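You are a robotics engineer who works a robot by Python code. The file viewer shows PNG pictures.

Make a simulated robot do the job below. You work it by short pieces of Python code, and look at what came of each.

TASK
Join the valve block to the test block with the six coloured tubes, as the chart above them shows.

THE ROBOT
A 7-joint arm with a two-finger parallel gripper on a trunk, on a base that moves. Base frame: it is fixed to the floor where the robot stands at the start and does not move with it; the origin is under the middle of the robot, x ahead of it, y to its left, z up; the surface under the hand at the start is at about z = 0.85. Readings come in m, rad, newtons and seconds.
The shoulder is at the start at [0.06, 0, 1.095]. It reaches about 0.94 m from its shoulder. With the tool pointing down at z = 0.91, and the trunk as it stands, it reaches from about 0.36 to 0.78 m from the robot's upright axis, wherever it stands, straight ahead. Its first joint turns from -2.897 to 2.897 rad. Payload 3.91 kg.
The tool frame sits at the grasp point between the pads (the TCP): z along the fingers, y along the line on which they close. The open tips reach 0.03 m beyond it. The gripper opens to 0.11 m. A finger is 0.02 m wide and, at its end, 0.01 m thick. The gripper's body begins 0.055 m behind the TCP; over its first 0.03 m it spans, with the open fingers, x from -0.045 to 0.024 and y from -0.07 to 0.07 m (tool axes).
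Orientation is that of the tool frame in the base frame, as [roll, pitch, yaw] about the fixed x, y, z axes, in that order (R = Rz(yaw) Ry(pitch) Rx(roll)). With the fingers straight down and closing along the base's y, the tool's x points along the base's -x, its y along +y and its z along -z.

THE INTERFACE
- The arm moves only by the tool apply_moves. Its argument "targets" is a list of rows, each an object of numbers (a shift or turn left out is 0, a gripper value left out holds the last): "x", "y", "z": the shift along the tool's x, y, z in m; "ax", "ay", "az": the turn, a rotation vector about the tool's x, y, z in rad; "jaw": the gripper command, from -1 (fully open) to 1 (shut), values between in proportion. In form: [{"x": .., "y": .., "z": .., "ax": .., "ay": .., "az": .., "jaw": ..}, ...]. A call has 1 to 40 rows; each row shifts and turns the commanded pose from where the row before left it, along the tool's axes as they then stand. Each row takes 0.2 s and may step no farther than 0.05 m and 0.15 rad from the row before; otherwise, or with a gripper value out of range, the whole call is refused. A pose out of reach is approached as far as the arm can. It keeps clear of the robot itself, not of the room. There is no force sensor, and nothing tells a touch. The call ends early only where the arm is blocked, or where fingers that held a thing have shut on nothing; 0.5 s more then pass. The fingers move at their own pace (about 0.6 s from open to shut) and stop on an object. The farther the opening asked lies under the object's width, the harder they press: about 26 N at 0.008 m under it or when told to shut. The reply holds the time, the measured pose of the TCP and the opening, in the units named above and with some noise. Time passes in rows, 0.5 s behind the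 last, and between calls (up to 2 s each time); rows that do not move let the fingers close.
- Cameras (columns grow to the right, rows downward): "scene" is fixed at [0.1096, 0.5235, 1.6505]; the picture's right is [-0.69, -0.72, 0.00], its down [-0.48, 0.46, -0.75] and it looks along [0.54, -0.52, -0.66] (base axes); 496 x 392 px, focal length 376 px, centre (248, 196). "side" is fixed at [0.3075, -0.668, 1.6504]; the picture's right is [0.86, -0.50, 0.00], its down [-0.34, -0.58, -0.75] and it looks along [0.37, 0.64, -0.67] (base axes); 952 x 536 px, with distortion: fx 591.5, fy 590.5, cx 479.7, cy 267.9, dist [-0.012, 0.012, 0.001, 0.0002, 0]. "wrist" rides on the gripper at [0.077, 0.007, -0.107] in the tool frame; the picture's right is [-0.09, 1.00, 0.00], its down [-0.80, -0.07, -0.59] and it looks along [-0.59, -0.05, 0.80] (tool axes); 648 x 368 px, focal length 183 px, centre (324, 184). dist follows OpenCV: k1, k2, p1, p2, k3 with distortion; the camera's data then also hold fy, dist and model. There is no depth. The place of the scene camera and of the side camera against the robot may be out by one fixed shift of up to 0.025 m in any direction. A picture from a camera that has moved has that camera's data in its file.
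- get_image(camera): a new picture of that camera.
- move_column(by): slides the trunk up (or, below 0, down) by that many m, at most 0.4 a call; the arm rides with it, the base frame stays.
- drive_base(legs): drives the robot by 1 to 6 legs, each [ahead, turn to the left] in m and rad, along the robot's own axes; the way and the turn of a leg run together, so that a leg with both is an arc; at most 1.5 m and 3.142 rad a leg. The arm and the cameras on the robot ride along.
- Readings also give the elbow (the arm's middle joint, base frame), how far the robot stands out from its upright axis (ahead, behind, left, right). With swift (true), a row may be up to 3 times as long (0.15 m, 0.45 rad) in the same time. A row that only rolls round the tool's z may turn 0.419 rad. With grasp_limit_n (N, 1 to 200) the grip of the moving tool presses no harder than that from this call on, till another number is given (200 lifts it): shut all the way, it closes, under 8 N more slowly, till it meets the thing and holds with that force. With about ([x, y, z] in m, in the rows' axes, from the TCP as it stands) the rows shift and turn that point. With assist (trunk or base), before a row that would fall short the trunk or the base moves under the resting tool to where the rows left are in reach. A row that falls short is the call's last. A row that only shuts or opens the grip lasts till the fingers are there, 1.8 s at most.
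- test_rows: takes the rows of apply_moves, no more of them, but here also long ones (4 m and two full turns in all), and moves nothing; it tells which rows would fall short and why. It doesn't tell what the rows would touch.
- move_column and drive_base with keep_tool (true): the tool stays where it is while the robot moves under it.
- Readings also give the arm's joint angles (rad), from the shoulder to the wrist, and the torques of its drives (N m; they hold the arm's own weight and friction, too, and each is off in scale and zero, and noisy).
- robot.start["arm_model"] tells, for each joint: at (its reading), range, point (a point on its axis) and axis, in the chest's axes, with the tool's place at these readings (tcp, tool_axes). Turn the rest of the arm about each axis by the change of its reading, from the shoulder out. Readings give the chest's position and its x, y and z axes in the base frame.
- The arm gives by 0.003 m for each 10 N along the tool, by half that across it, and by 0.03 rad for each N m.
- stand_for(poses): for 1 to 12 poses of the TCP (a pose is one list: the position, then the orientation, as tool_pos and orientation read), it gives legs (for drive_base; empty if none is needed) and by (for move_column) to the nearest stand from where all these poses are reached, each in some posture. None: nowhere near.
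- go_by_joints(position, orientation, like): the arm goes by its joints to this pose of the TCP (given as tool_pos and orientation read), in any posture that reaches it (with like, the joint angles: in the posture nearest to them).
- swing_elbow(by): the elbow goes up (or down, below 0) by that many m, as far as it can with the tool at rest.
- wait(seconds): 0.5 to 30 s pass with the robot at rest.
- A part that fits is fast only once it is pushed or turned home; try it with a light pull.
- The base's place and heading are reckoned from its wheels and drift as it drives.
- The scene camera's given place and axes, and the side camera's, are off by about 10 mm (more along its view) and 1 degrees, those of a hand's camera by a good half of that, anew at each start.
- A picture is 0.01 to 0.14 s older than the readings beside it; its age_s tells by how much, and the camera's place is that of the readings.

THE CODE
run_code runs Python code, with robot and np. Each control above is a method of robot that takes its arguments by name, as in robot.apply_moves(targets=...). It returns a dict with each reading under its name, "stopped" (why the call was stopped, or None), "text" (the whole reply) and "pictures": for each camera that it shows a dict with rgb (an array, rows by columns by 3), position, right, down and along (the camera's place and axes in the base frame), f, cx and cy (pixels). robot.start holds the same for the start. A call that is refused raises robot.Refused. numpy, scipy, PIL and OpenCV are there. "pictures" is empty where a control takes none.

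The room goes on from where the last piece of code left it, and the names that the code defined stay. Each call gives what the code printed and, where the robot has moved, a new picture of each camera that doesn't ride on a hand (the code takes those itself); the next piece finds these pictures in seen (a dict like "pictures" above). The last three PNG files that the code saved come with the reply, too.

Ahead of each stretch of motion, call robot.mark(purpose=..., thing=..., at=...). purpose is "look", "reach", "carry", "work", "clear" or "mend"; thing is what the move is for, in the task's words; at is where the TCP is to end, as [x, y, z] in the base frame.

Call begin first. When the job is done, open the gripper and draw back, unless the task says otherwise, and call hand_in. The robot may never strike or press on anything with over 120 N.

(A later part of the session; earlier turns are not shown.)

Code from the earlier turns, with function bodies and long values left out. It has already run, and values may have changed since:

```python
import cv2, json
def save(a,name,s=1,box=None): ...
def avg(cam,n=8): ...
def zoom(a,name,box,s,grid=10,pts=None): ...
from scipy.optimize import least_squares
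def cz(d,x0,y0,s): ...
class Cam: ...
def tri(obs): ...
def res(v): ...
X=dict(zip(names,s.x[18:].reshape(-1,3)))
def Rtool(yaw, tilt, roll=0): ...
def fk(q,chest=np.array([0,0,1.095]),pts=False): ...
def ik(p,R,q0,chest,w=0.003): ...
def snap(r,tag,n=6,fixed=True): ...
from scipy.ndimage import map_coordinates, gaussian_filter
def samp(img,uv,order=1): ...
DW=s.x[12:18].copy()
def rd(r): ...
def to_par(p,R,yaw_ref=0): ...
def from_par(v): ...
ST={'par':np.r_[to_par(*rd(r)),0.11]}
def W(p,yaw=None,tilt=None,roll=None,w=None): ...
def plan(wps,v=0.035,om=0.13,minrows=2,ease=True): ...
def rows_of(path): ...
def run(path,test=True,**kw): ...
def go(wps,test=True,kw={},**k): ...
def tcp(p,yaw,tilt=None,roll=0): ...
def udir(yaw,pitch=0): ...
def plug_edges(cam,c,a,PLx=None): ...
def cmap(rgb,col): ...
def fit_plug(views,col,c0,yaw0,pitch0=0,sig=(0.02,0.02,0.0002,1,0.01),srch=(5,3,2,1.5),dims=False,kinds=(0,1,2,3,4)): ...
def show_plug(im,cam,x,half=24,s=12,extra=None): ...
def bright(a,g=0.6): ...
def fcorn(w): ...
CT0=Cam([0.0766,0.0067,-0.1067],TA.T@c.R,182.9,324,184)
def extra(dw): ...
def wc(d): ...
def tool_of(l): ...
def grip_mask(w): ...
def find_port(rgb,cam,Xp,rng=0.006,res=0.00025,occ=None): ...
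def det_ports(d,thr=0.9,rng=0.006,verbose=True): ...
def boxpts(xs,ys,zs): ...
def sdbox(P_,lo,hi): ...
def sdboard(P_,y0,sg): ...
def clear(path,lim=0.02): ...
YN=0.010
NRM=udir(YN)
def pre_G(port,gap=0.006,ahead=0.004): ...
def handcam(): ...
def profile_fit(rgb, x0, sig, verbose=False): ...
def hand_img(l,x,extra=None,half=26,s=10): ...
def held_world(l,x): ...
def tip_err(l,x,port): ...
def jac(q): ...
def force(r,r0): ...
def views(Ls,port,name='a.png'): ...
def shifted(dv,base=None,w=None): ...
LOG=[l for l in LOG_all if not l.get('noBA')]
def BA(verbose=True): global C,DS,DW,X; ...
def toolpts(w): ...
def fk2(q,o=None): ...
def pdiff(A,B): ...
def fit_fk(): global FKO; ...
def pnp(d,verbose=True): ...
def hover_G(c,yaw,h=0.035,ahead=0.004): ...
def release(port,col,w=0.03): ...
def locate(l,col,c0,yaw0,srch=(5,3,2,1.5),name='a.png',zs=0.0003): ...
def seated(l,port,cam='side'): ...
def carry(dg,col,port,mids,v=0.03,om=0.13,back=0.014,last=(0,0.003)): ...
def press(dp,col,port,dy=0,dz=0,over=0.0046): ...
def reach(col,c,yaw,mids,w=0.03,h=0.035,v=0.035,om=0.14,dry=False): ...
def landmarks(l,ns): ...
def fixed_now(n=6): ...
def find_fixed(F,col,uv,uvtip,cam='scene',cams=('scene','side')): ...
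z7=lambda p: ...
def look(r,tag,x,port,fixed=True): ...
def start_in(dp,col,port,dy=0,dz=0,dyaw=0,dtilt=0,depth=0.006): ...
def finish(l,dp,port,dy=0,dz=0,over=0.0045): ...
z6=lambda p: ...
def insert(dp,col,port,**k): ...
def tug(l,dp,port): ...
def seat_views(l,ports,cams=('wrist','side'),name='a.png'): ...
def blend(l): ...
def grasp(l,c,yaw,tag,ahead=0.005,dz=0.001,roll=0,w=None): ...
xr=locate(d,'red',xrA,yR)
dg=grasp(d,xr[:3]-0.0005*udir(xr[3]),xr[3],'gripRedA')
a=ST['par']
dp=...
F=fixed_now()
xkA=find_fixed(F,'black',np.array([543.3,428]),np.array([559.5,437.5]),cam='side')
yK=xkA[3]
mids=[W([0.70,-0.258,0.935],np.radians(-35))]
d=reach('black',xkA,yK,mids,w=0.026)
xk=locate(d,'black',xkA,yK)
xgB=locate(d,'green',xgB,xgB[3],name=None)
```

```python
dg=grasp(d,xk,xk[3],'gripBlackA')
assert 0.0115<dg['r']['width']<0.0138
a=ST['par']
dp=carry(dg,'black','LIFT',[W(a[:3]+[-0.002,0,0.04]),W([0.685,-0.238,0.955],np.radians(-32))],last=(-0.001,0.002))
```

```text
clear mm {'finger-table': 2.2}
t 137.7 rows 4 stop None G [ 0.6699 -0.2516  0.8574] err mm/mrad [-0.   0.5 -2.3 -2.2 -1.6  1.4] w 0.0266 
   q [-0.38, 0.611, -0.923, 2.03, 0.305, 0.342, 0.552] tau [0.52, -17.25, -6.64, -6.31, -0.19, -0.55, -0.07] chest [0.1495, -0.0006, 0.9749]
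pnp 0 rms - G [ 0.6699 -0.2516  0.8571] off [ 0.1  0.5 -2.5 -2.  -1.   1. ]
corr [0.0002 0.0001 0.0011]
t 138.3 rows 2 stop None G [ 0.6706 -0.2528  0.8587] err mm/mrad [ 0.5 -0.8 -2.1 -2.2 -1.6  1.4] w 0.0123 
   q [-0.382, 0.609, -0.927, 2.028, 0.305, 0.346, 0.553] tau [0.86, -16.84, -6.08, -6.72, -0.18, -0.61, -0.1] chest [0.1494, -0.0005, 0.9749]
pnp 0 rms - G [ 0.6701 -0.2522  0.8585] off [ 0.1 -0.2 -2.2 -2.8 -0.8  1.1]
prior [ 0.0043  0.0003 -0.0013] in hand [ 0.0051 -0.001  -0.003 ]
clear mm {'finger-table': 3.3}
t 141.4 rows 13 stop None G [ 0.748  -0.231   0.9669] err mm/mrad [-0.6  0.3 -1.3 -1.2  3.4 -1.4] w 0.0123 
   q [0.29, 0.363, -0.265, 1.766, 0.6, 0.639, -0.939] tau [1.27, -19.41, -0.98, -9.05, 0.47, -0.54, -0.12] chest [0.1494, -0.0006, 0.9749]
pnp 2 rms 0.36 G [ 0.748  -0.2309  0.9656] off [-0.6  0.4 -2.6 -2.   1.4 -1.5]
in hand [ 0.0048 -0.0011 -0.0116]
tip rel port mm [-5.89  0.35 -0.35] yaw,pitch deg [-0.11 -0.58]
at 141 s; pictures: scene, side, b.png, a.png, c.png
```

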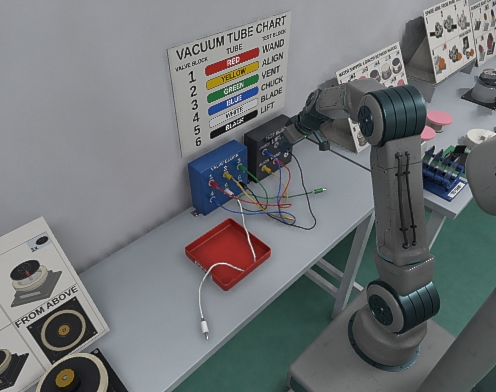

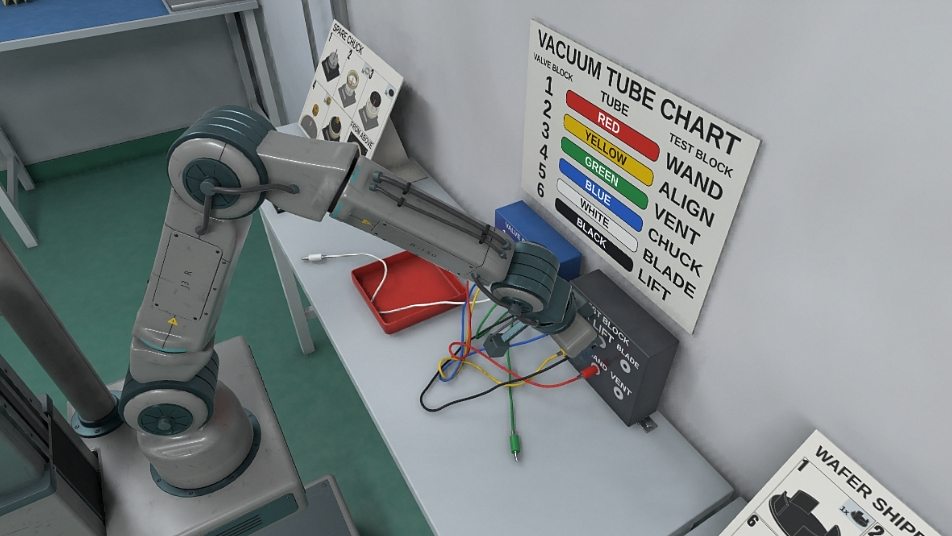

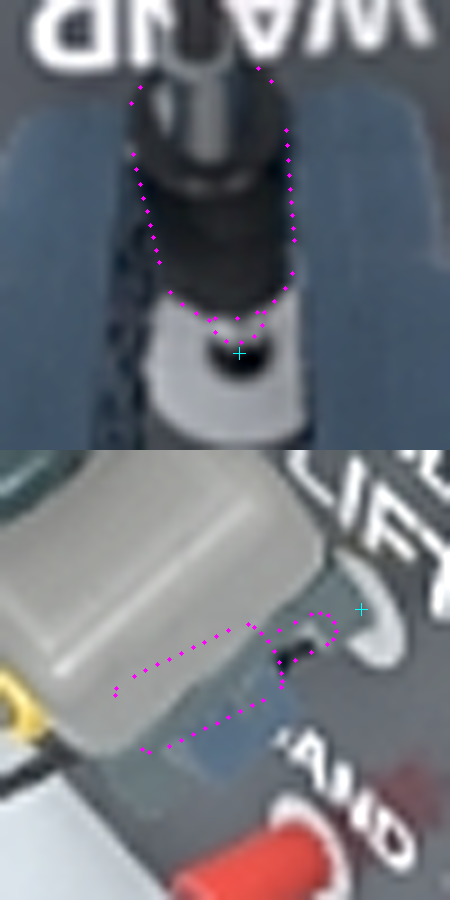

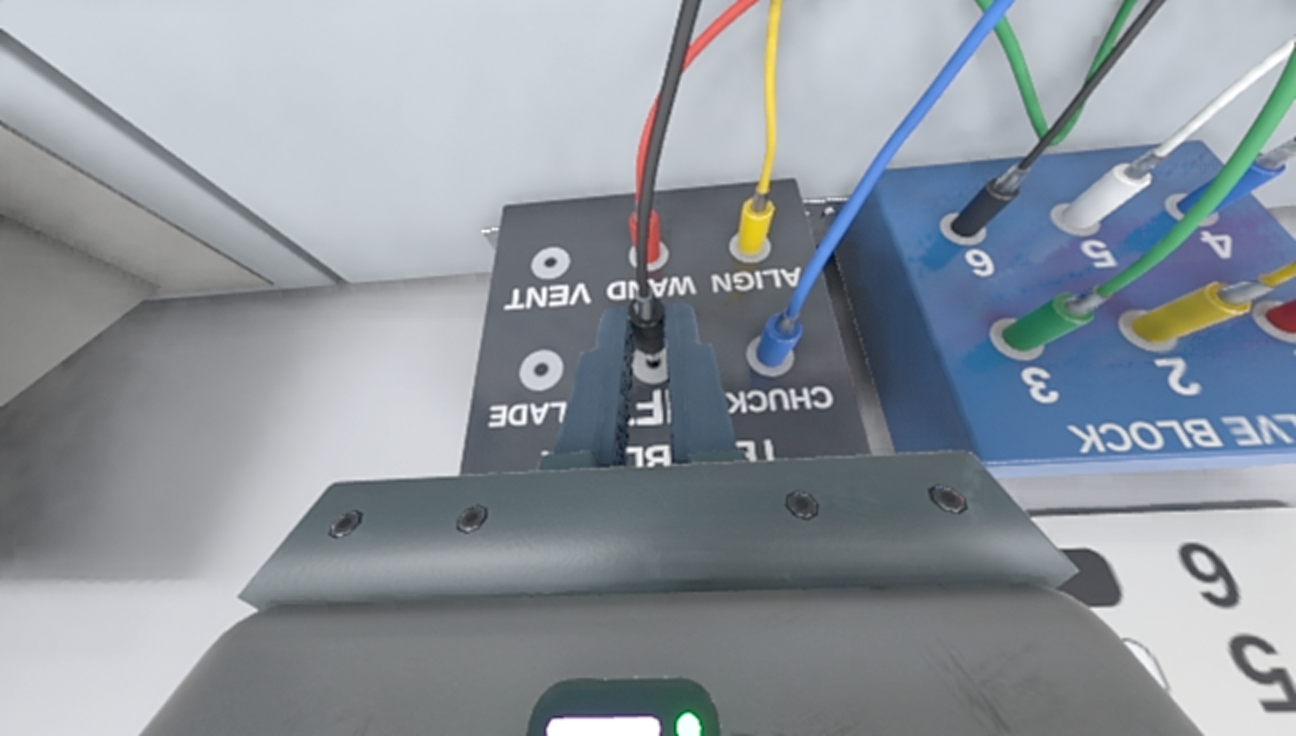

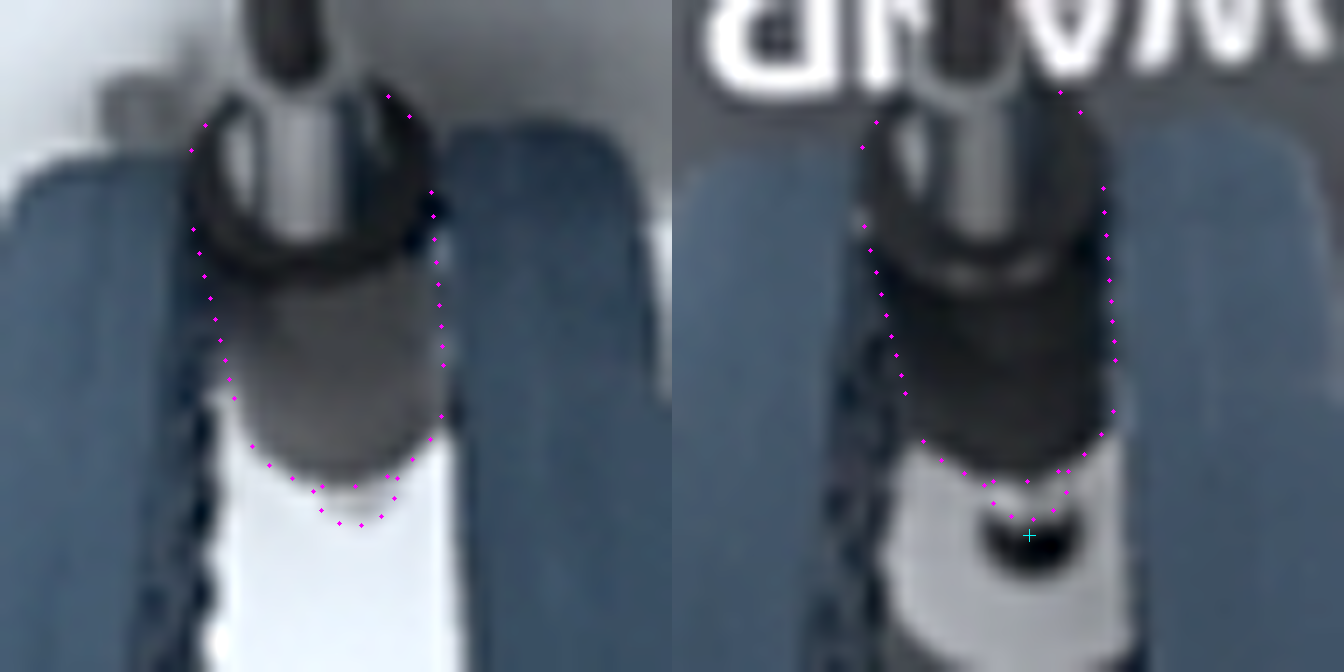

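```python
d=insert(dp,'black','LIFT',dy=0.0001,over=0.0047)
F=fixed_now()
xgB=find_fixed(F,'green',np.array([515.3,443.5]),np.array([518,462]),cam='side')
zoom(F['side'],'b.png',(410,260,650,480),5);
```

```text
push 25.6 -0.3 0.0
t 142.9 rows 6 stop None G [ 0.7694 -0.2314  0.9678] err mm/mrad [ -4.9  -0.   -0.5   7.4 -10.6   3.1] w 0.0123 
   q [0.279, 0.415, -0.267, 1.681, 0.583, 0.679, -0.901] tau [-0.2, -18.98, 0.22, -13.51, 1.73, -3.0, -0.12] chest [0.1478, -0.0005, 0.975]
pnp 2 rms 0.31 G [ 0.769  -0.2315  0.9664] off [-5.3 -0.1 -1.8  6.6 -9.2  3.4]
in hand [ 0.0052 -0.0011 -0.0165]
tip rel port mm [15.45 -0.11 -0.03] yaw,pitch deg [ 0.38 -1.47]
force [14.336  -3.4749 -0.9313]
t 143.5 rows 2 stop None G [ 0.7694 -0.2313  0.9675] err mm/mrad [ 2.2  0.  -0.8  6.3  1.4 -0.5] w 0.0123 
   q [0.253, 0.412, -0.302, 1.696, 0.62, 0.67, -0.935] tau [1.93, -20.29, -2.91, -8.81, 0.0, -0.69, -0.08] chest [0.15, 0.0011, 0.9751]
pnp 2 rms 0.27 G [ 0.7689 -0.2314  0.9662] off [ 1.7  0.  -2.1  6.2  0.9  0.1]
in hand [ 0.0053 -0.0011 -0.0154]
tip rel port mm [15.43 -0.04  0.05] yaw,pitch deg [ 0.36 -0.83]
force [-2.9392 -1.156   1.4847] hand moved mm [-0.13  0.09 -0.25]
green [ 0.6182 -0.2593  0.8571] -115.6 -115.4 0.2
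at 144 s; pictures: scene, side, a.png, b.png
```

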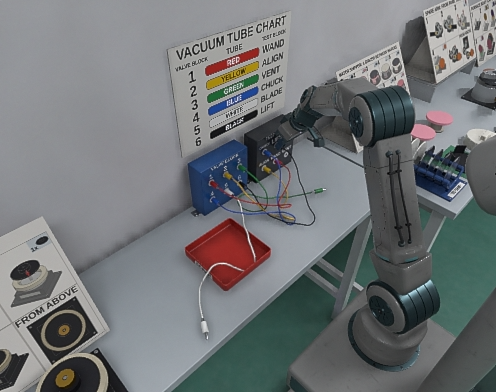

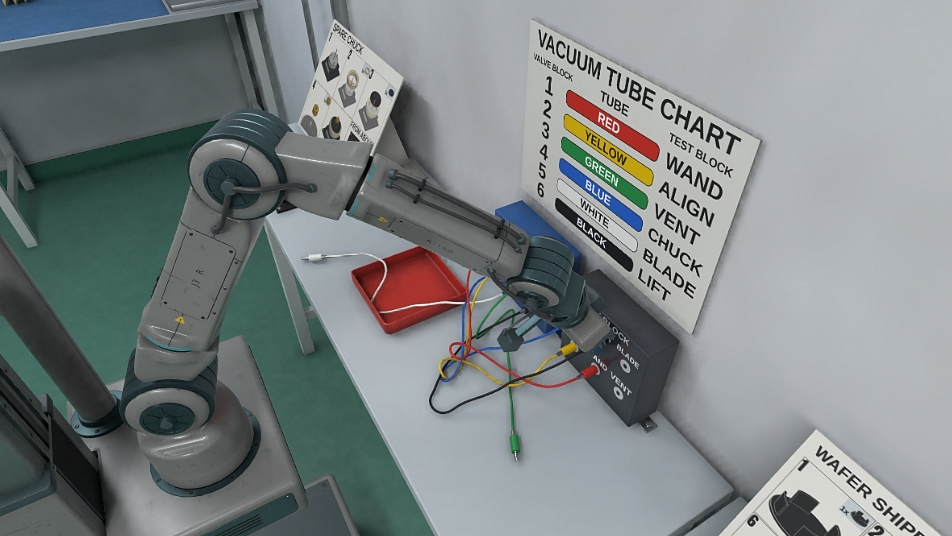

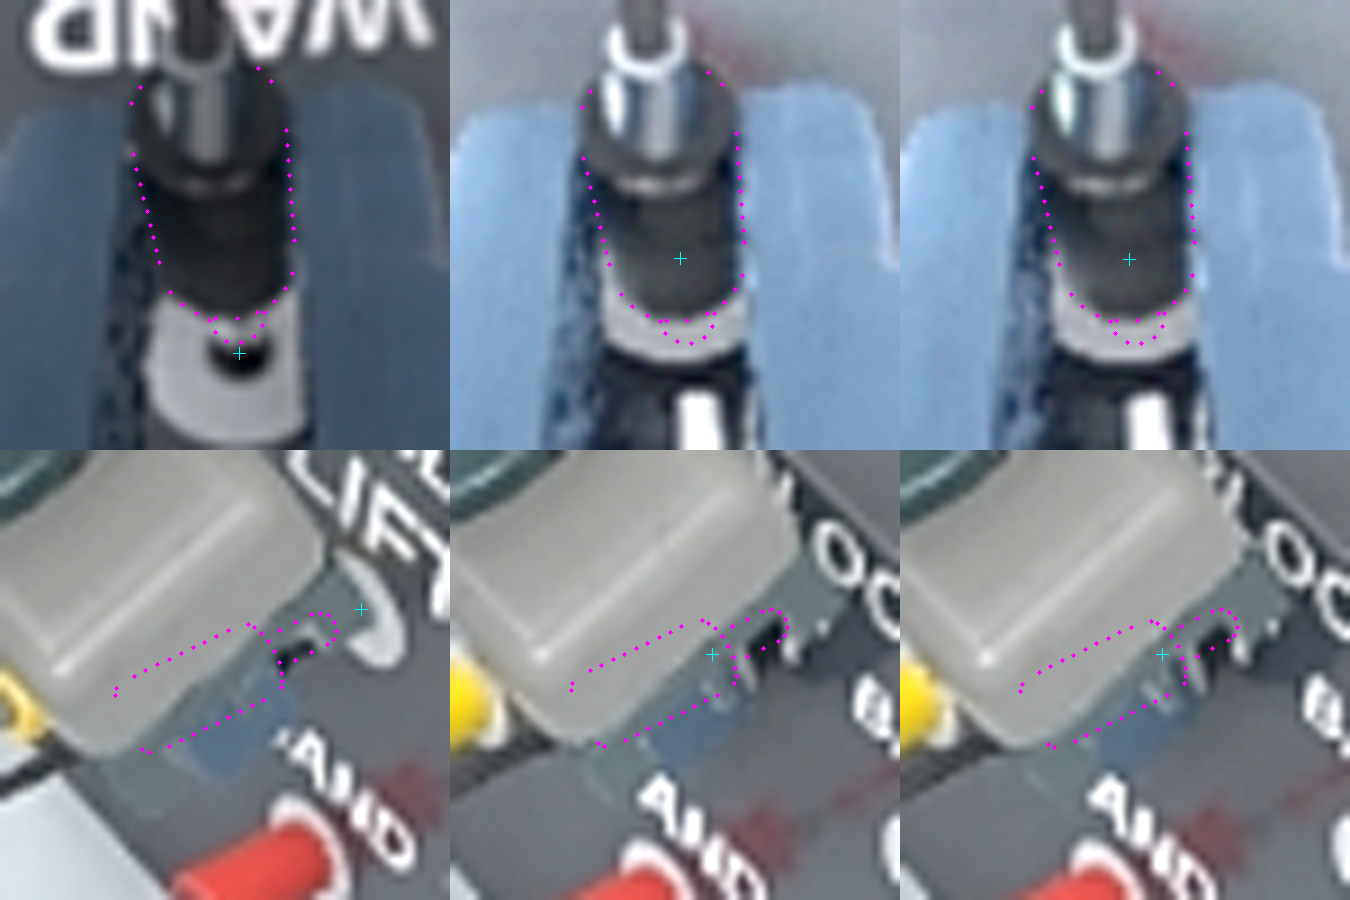

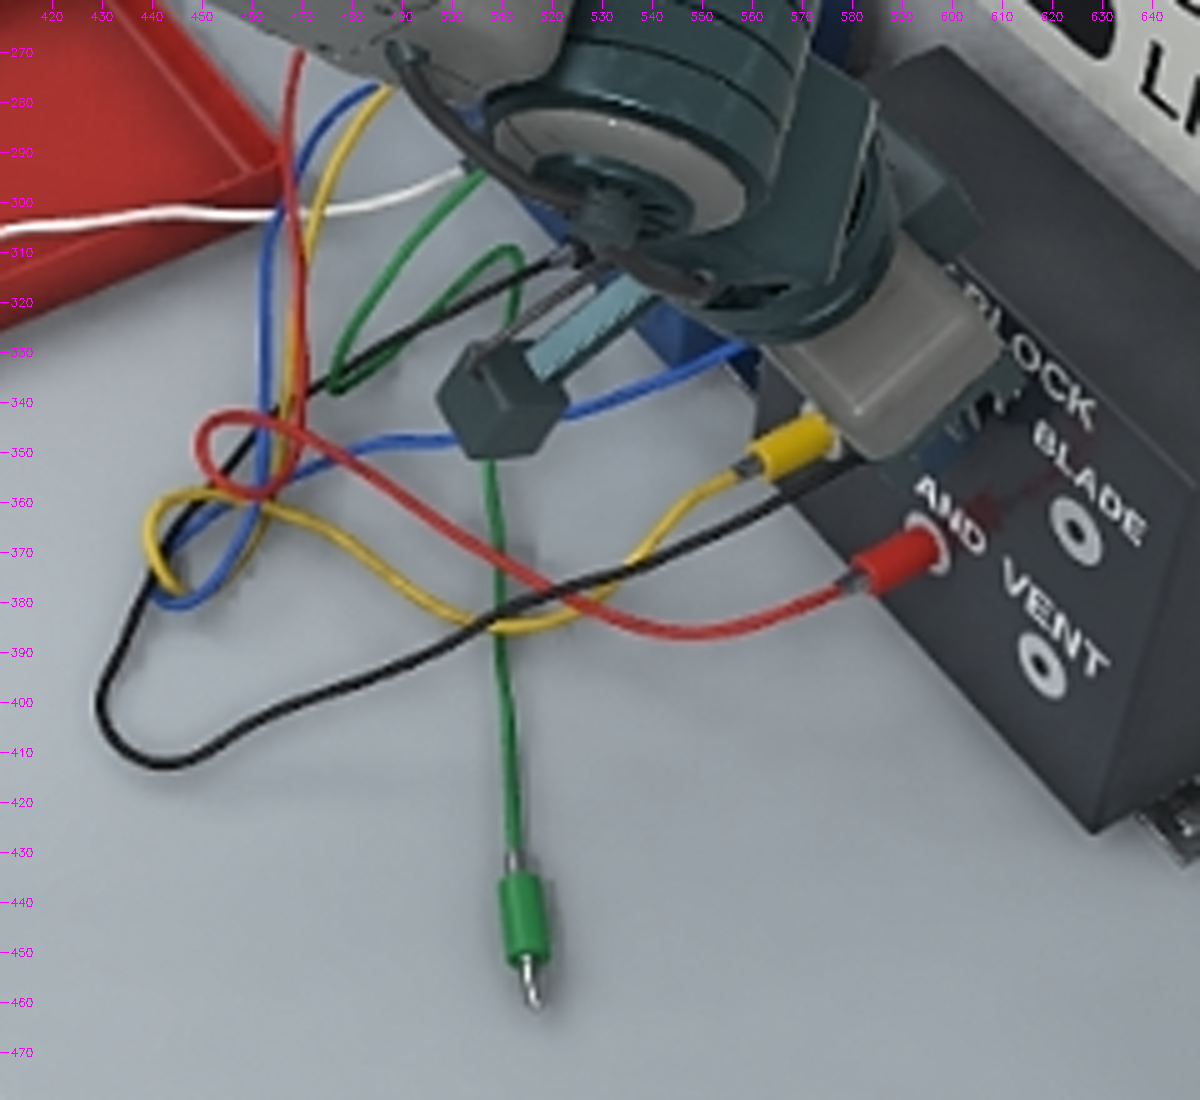

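```python
yG=np.radians(-103);mids=[W([0.685,-0.262,0.98],np.radians(-45)),W([0.628,-0.258,0.925],np.radians(-95))]
reach('green',xgB,yG,mids,dry=True)
release('LIFT','black')
d=reach('green',xgB,yG,mids)
xg=locate(d,'green',xgB,xgB[3])
```

```text
clear mm {'finger-test': 6.2}
every row is in reach
t 144.2 rows 1 stop None G [ 0.7672 -0.2335  0.9673] err mm/mrad [ 0.1 -2.1 -1.  -1.6  3.4  1.4] w 0.0305 
   q [0.251, 0.408, -0.305, 1.7, 0.618, 0.667, -0.929] tau [0.37, -19.53, -1.89, -9.58, 0.23, -0.29, -0.06] chest [0.1497, 0.0009, 0.9751]
clear mm {'finger-test': 6.1, 'finger-plugLIFT': 8.0}
t 147.9 rows 16 stop None G [ 0.619  -0.2543  0.8936] err mm/mrad [-0.1  1.1 -1.6  2.4  1.4  0.5] w 0.0305 
   q [-0.531, 0.703, -1.157, 1.946, 0.19, 0.731, 1.194] tau [0.94, -16.32, -7.75, -6.56, -0.42, -0.18, -0.09] chest [0.1497, 0.001, 0.9751]
pnp 1 rms 0.03 G [ 0.6193 -0.2537  0.8931] off [ 0.2  1.7 -2.1  2.9  0.9 -0.4]
green [ 0.6188 -0.2591  0.8568] yaw -115.9 rms 0.36
at 148 s; pictures: scene, side, b.png, a.png
```

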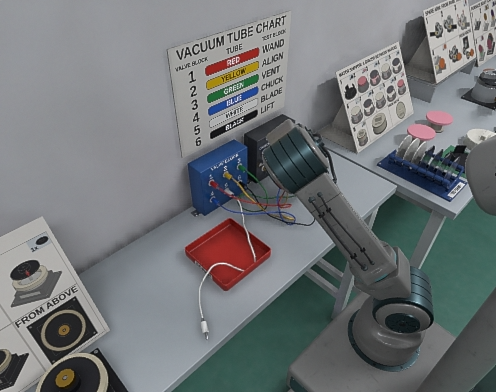

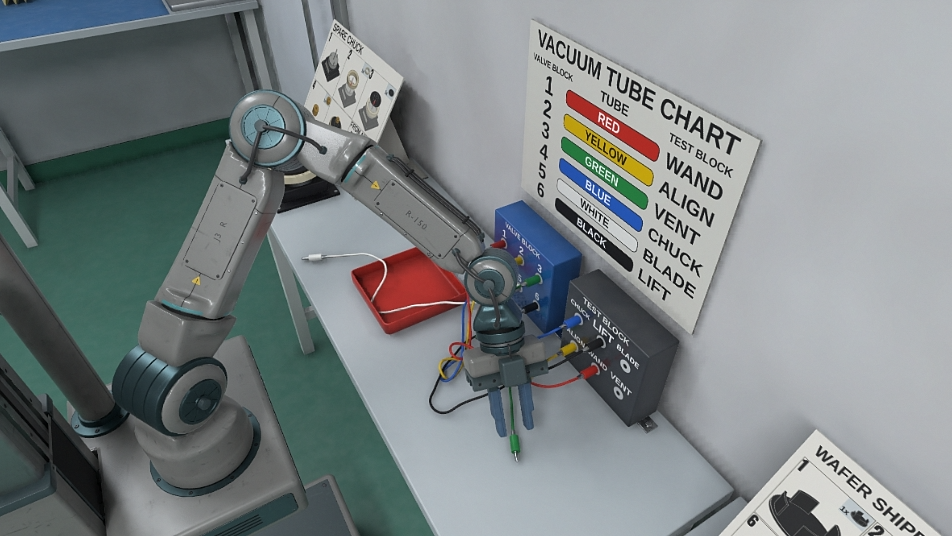

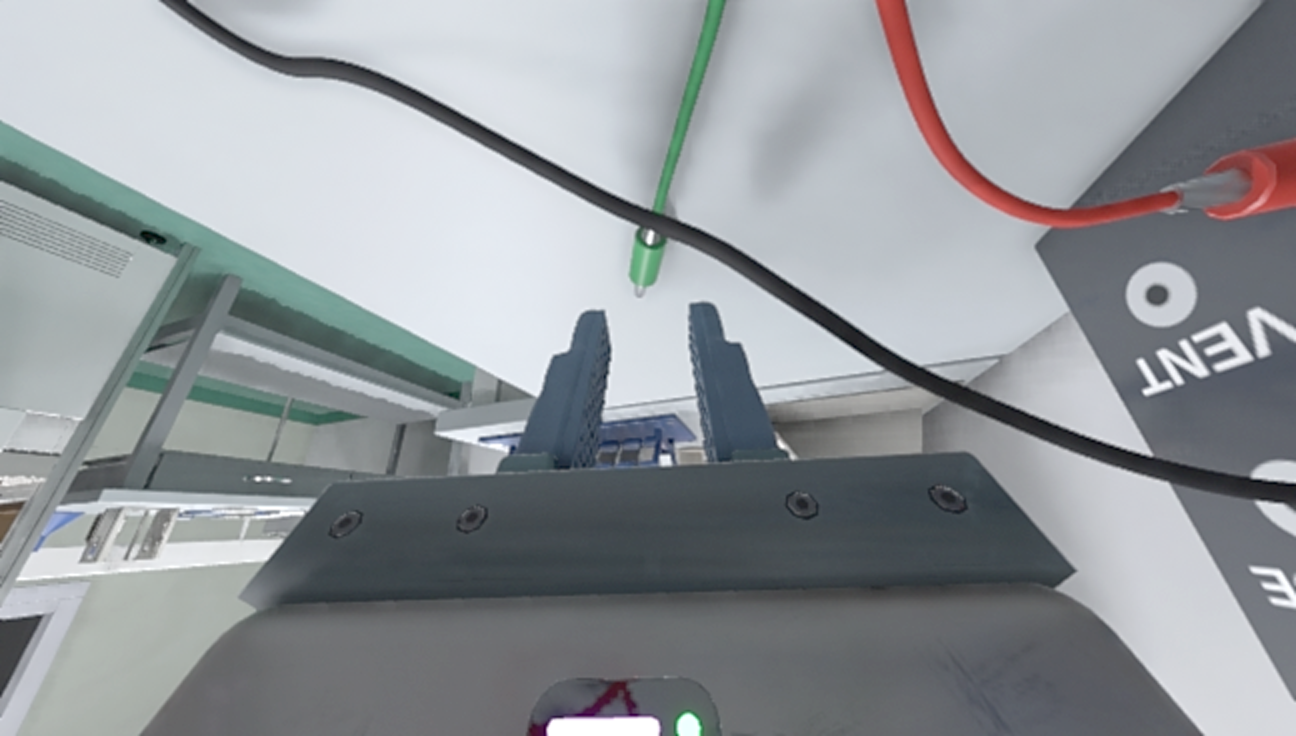

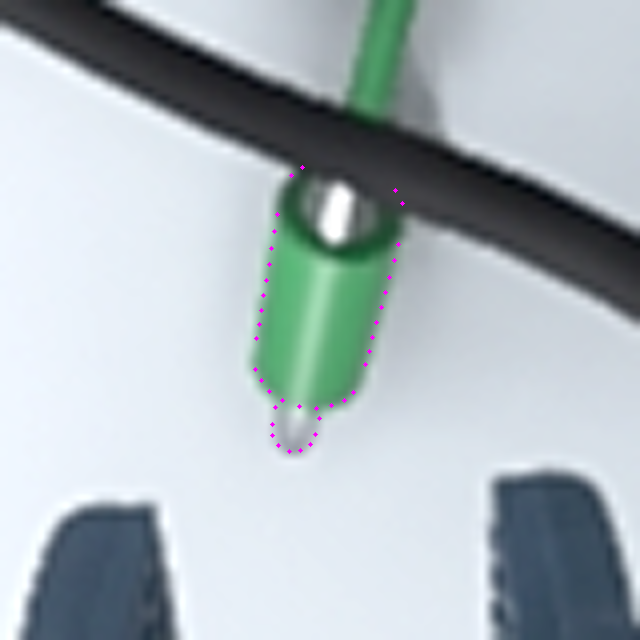

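```python
dg=grasp(d,xg,np.radians(-105),'gripGreenB')
assert 0.0115<dg['r']['width']<0.0138
a=ST['par']
dp=carry(dg,'green','VENT',[W(a[:3]+[-0.002,-0.012,0.035]),W([0.655,-0.305,0.925],np.radians(-55))],last=(-0.006,0.004))
```

```text
clear mm {'finger-table': 2.8}
t 149.1 rows 4 stop None G [ 0.622  -0.2551  0.8582] err mm/mrad [ 2.  -0.  -2.1  1.7  0.4 -0.5] w 0.0305 
   q [-0.482, 0.77, -1.096, 1.951, 0.241, 0.684, 1.22] tau [0.97, -18.08, -8.02, -5.93, -0.49, -0.22, -0.12] chest [0.1497, 0.0009, 0.9751]
pnp 1 rms 0.03 G [ 0.622  -0.2548  0.8576] off [ 2.1  0.3 -2.7  2.2  0.8 -0.8]
t 149.6 rows 1 stop None G [ 0.622  -0.255   0.8584] err mm/mrad [ 2.   0.1 -1.9  1.7  0.4 -0.5] w 0.0123 
   q [-0.482, 0.77, -1.096, 1.951, 0.241, 0.684, 1.22] tau [0.73, -17.11, -7.9, -5.88, -0.45, -0.16, -0.09] chest [0.1496, 0.001, 0.9751]
pnp 1 rms 0.05 G [ 0.6221 -0.2547  0.8578] off [ 2.1  0.4 -2.5  2.2  0.8 -0.6]
prior [ 0.0051 -0.002  -0.0006] in hand [0.0051 0.0004 0.0049]
clear mm {'finger-table': 2.8}
t 153.7 rows 18 stop None G [ 0.7507 -0.2863  0.9007] err mm/mrad [ 1.4  0.  -1.   4.4 -2.6  1.4] w 0.0123 
   q [0.696, 0.51, 0.133, 1.73, 0.468, 0.515, -0.969] tau [1.28, -22.16, 1.05, -8.48, 0.37, -0.43, -0.13] chest [0.1497, 0.0009, 0.9748]
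pnp 0 rms - G [ 0.7498 -0.2862  0.9   ] off [ 0.6  0.2 -1.8  4.7 -2.3  1.6]
in hand [ 0.0049  0.0004 -0.001 ]
tip rel port mm [-4.51  0.31  0.67] yaw,pitch deg [ 0.27 -0.19]
at 154 s; pictures: scene, side, b.png, a.png, c.png
```

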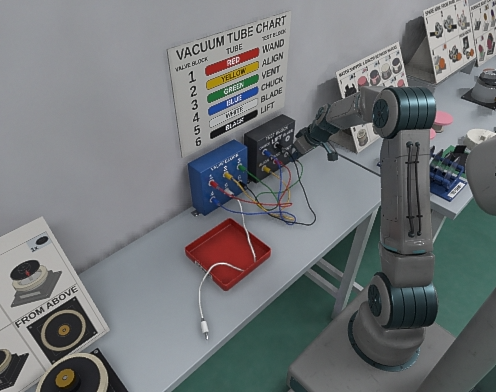

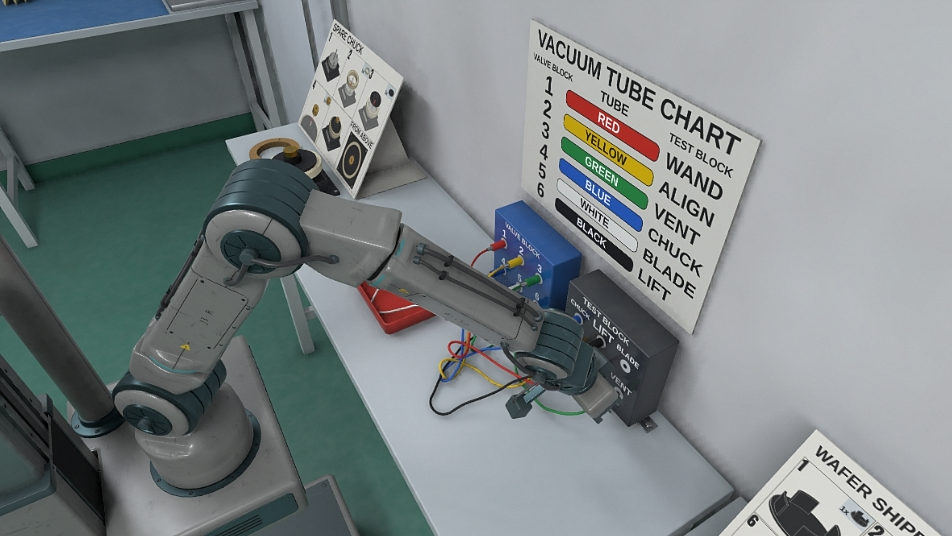

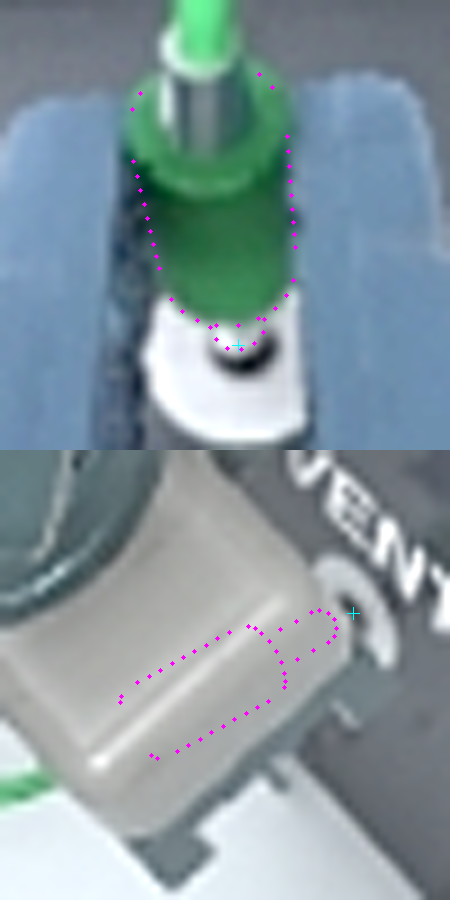

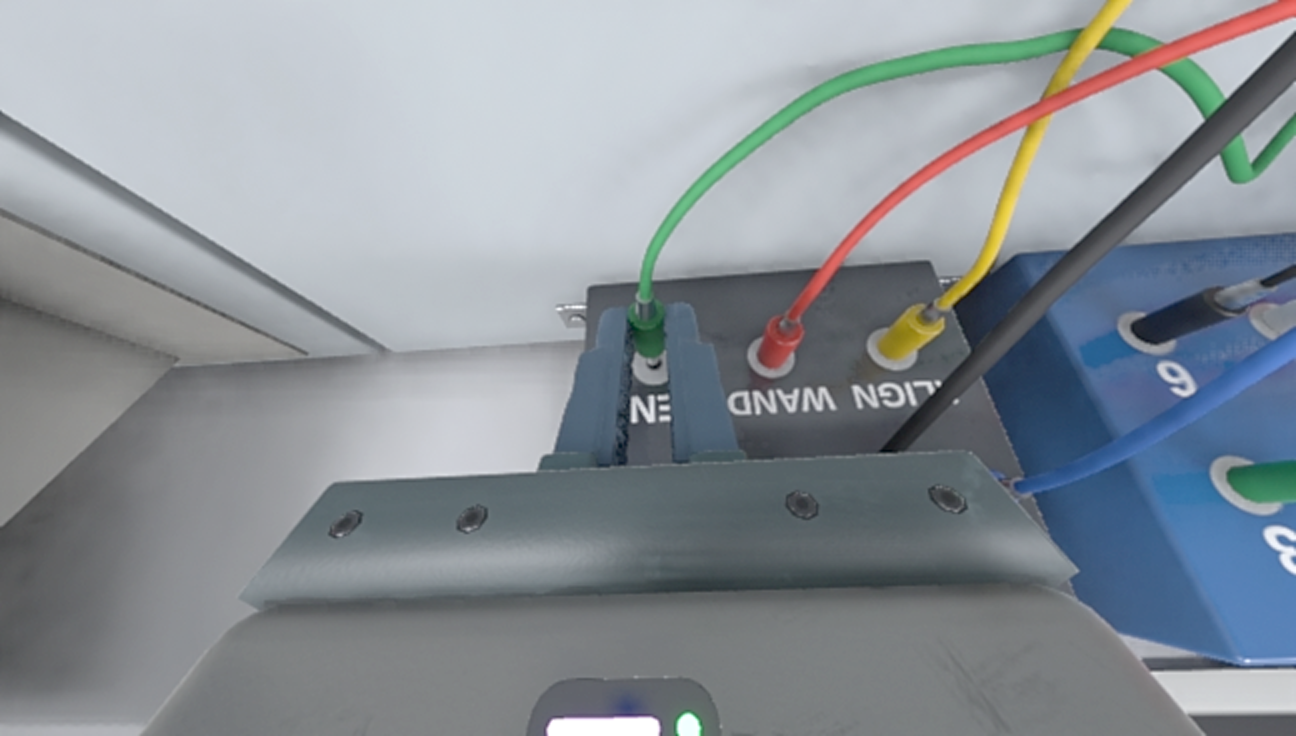

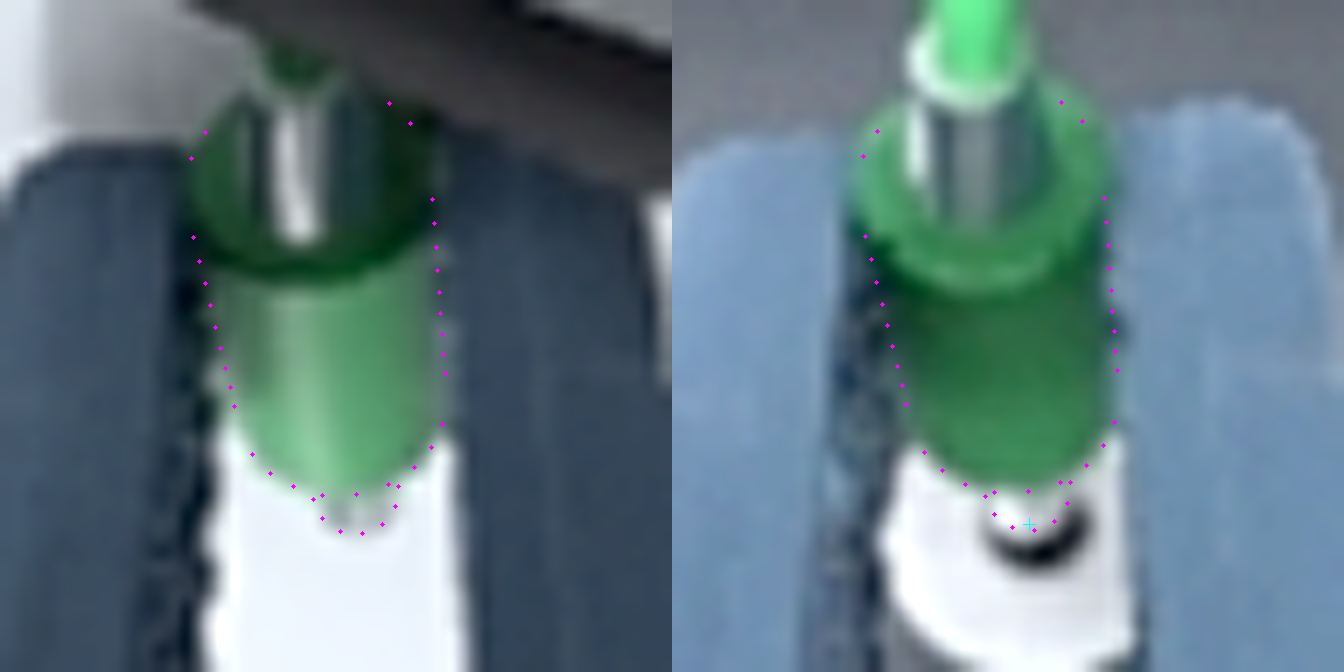

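```python
d=insert(dp,'green','VENT',dy=0.0004,dz=0.0002,over=0.0048)
F=fixed_now()
zoom(F['scene'],'b.png',(175,290,235,350),12);zoom(F['side'],'c.png',(290,235,400,290),12);
```

```text
push 25.5 0.1 -0.8
t 155.2 rows 6 stop None G [ 0.7681 -0.286   0.9009] err mm/mrad [ -6.6   0.   -0.2   4.9 -11.6   2.3] w 0.0123 
   q [0.649, 0.55, 0.103, 1.656, 0.436, 0.548, -0.913] tau [-1.12, -19.83, 3.56, -13.36, 1.41, -3.07, -0.1] chest [0.1464, 0.0006, 0.9744]
pnp 0 rms - G [ 0.7683 -0.2859  0.9003] off [ -6.5   0.1  -0.8   5.1 -12.7   2.7]
in hand [0.0051 0.0004 0.0051]
tip rel port mm [14.11  0.41  0.77] yaw,pitch deg [ 0.29 -0.44]
force [18.9619 -4.9763 -5.8176]
t 155.9 rows 2 stop None G [ 0.7681 -0.2859  0.9005] err mm/mrad [ 1.8  0.2 -0.5  2.8  2.4 -1.4] w 0.0123 
   q [0.663, 0.541, 0.117, 1.676, 0.45, 0.525, -0.932] tau [1.16, -20.73, 0.78, -6.37, 0.08, 0.25, -0.11] chest [0.1493, -0.0005, 0.9748]
pnp 0 rms - G [ 0.7676 -0.2859  0.8996] off [ 1.3  0.2 -1.4  3.4  1.2 -1.2]
in hand [0.0151 0.0012 0.01  ]
tip rel port mm [23.45  0.41  1.57] yaw,pitch deg [0.19 0.64]
force [-2.9831  1.5218 -1.9797] hand moved mm [-0.68  0.02 -0.63]
at 156 s; pictures: scene, side, a.png, b.png, c.png
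```

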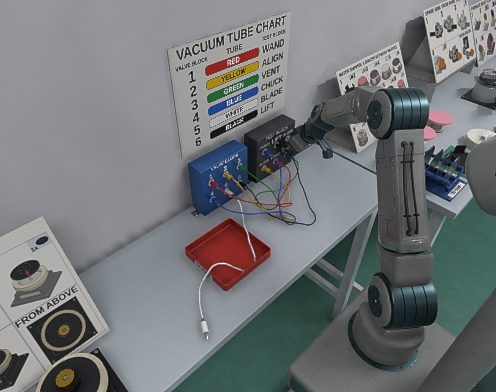

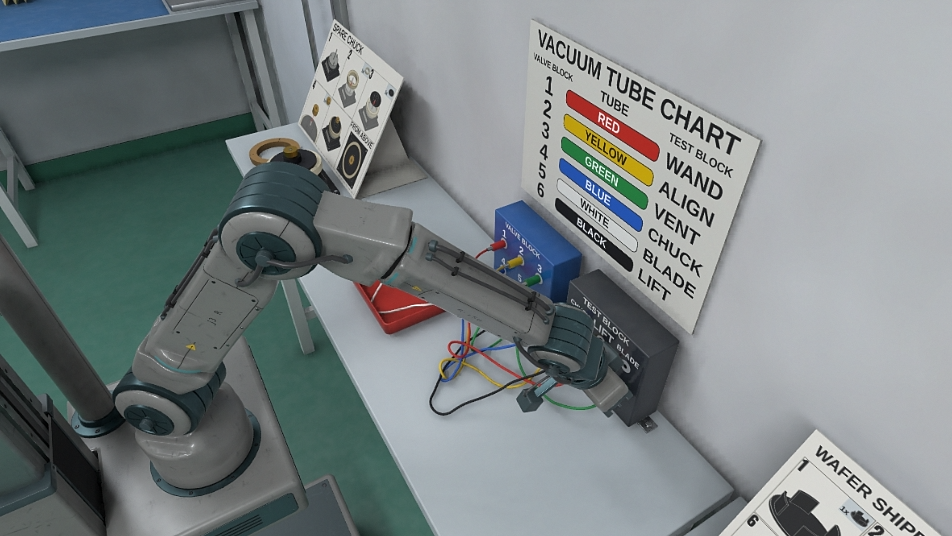

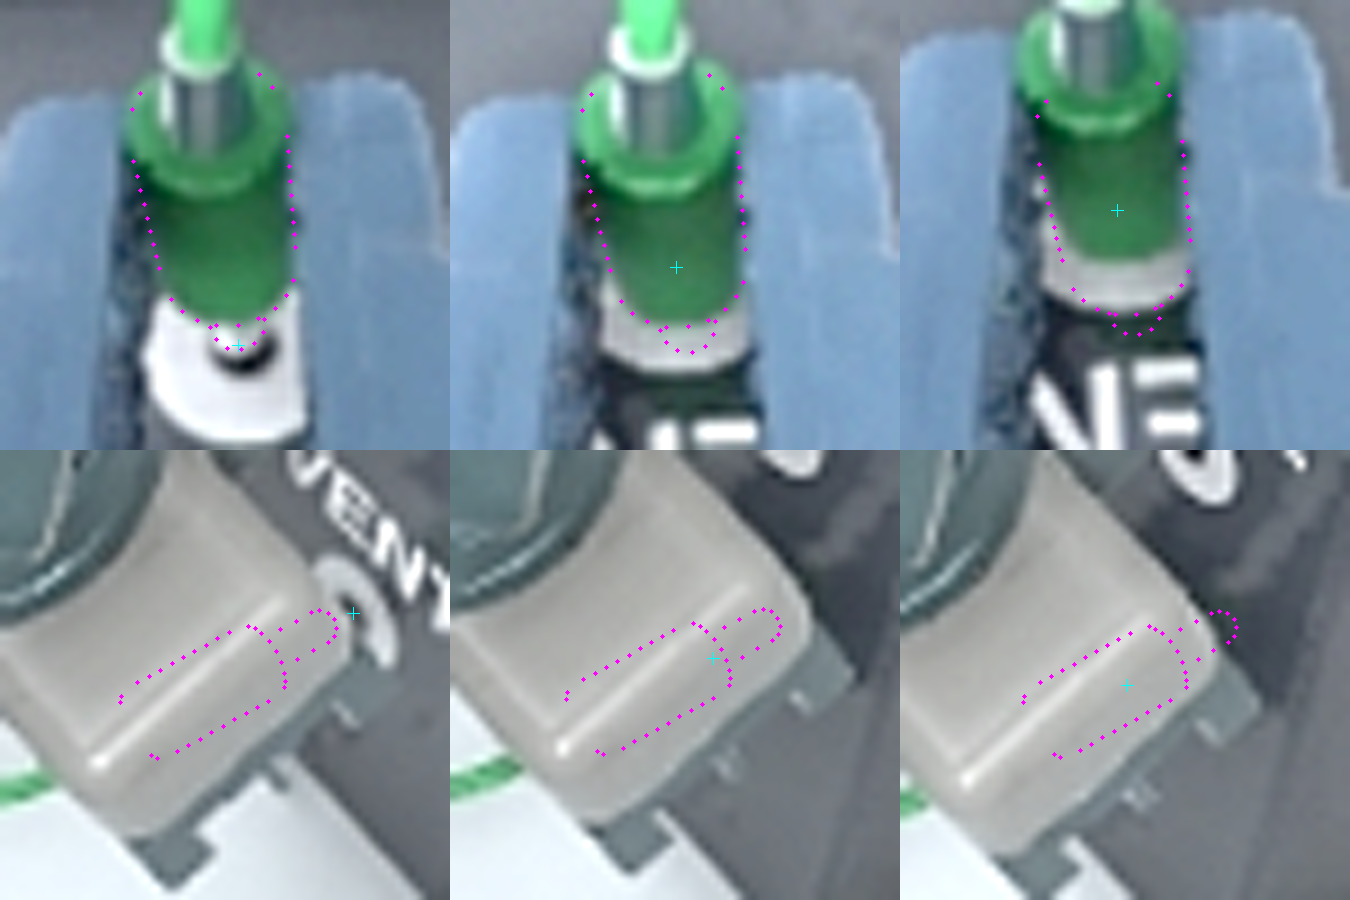

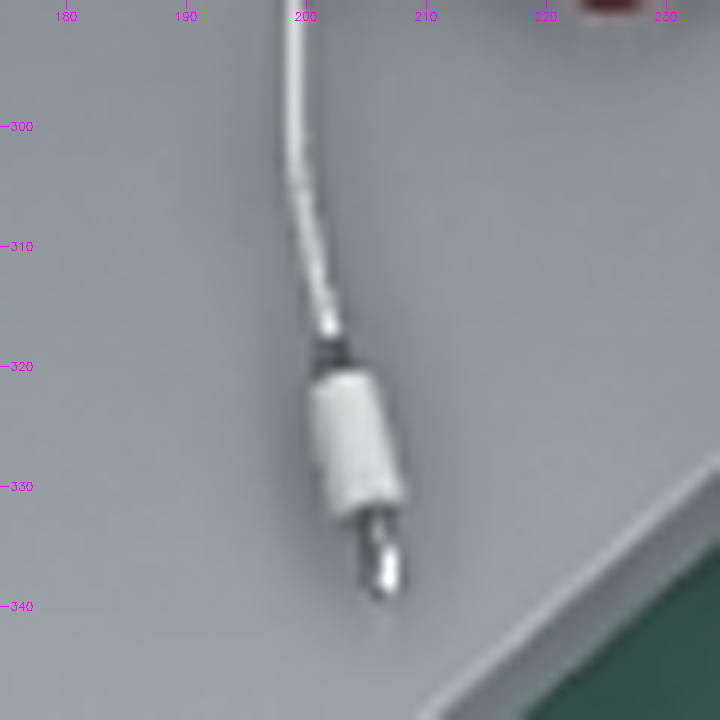

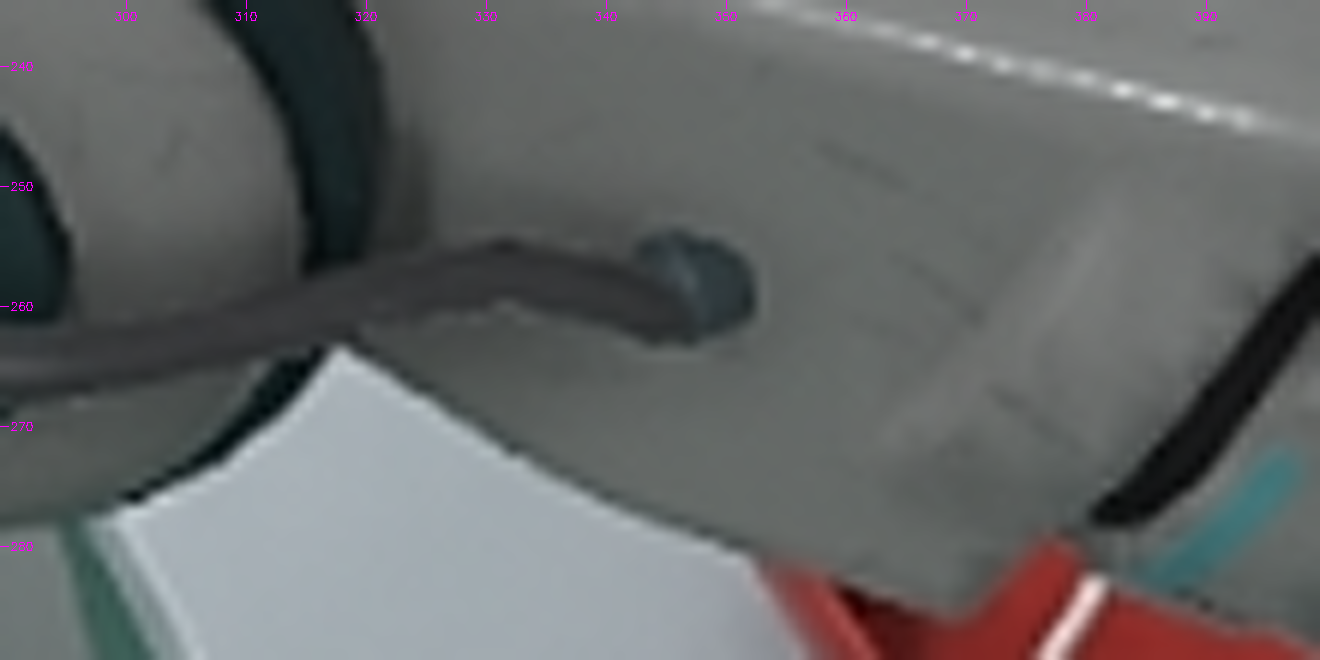

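```python
def ring_pts(l,n,cam,occ):
    g=l['wrist']['rgb'].astype(np.float32).min(2)**0.7
    ph=np.radians(np.arange(0,360,10));D=np.stack([0*ph,np.cos(ph),np.sin(ph)],1);rr=np.arange(0.0085,0.0131,0.0001)
    uv=cam.proj(X[n]+D[:,None]*rr[None,:,None]);out=[]
    o=map_coordinates(occ.astype(np.float32),[uv[...,1]-.5,uv[...,0]-.5],order=1,cval=1)
    v=samp(g,uv,3);gr=v[:,:-8]-v[:,8:]
    for i in range(len(ph)):
        j=gr[i].argmax()
        if o[i,8:].max()<.1 and 0<j<gr.shape[1]-1 and gr[i,j]>2.5: out.append(uv[i,j+4])
    return np.array(out)
def pnp_rings(l,ports,use):
    c0=Cam.of(l['wrist']);ct=CT0.mod(DW);Fk=fk2(l['r']['joint angles']);Rd=rd(l['r'])
    for it in range(2):
        cam=wc(l);occ=grip_mask(l['r']['width']).copy();ph=np.linspace(0,2*np.pi,16)
        for n in ports:
            P_=np.array([X[n]-t*NRM+0.0072*np.array([0,np.cos(a),np.sin(a)]) for t in(0,0.03) for a in ph])
            if ((P_-cam.p)@cam.R)[:,2].min()>0.02: cv2.fillConvexPoly(occ,cv2.convexHull(np.round(cam.proj(P_)-.5).astype(np.int32)),1)
        pts={n:ring_pts(l,n,cam,occ) for n in use};pts={n:p for n,p in pts.items() if len(p)>3}
        def f(v):
            c=c0.mod(v[:6]).mod(DW);R=c.R@ct.R.T;T=(c.p-R@ct.p,R);r=[]
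            for n,p in pts.items():
                dd=np.c_[(p-[324,184])/182.9,np.ones(len(p))]@c.R.T;h=c.p+dd*((X[n][0]-c.p[0])/dd[:,:1]);r+=[(np.linalg.norm(h-X[n],axis=1)-0.01075-v[6])/0.0003]
            return np.r_[np.concatenate(r),v[6]/0.0002,v[:6]/np.array([0.0012]*3+[0.0013]*3),pdiff(Fk,T)/np.array([.002]*3+[.0015]*3),pdiff(Rd,T)/np.array([.001]*3+[.0013]*3)]
        s=least_squares(f,np.r_[l['e'],0],x_scale=.001,loss='soft_l1');l['e']=s.x[:6]
    l['G']=to_par(*tool_of(l),l['cmd'][3]);print(l['tag'],{n:len(p) for n,p in pts.items()},'dr',round(s.x[6]*1000,2),'G',l['G'][:3])
T={l['tag']:l for l in LOG}
for tag,port,use in [('inVENT','VENT',['VENT','WAND','ALIGN','6','3']),('pullVENT','VENT',['VENT','WAND','ALIGN','6','3']),('inWAND','WAND',['VENT','WAND','ALIGN','5','3']),('inLIFT','LIFT',['VENT','BLADE','LIFT','ALIGN','CHUCK','6','3']),('in3','3',['3','2','1','4','CHUCK','ALIGN'])]:
    l=T[tag];pnp_rings(l,list(l['filled'])+[port],use);tip_err(l,T['in'+port]['x'],port)
save(np.hstack([zoom(bright(T[t]['wrist']['rgb']),None,(308,145,342,195),11,5) for t in ['inVENT','pullVENT','inWAND','inLIFT','in3']]),'a.png')
```

```text
inVENT {'VENT': 4, 'WAND': 23, 'ALIGN': 24, '6': 24, '3': 8} dr -0.01 G [ 0.7675 -0.2861  0.9002]
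tip rel port mm [13.31  0.21  0.73] yaw,pitch deg [ 0.31 -0.44]
pullVENT {'VENT': 4, 'WAND': 24, 'ALIGN': 24, '6': 25, '3': 9} dr 0.01 G [ 0.7676 -0.286   0.8998]
tip rel port mm [13.38  0.3   0.81] yaw,pitch deg [0.21 0.34]
inWAND {'VENT': 36, 'WAND': 4, 'ALIGN': 24, '5': 25, '3': 24} dr -0.0 G [ 0.769  -0.2316  0.9011]
tip rel port mm [15.56 -0.35 -0.09] yaw,pitch deg [ 0.27 -1.56]
inLIFT {'VENT': 36, 'BLADE': 36, 'LIFT': 4, 'ALIGN': 24, 'CHUCK': 23, '6': 24, '3': 24} dr 0.0 G [ 0.7689 -0.2315  0.9663]
tip rel port mm [15.38 -0.14 -0.14] yaw,pitch deg [ 0.38 -1.5 ]
in3 {'2': 36, '1': 36, '4': 36, 'CHUCK': 36, 'ALIGN': 36} dr 0.03 G [ 0.7685 -0.0657  0.9663]
tip rel port mm [14.59  0.32  0.42] yaw,pitch deg [-0.33 -1.33]
at 156 s; pictures: a.png
```

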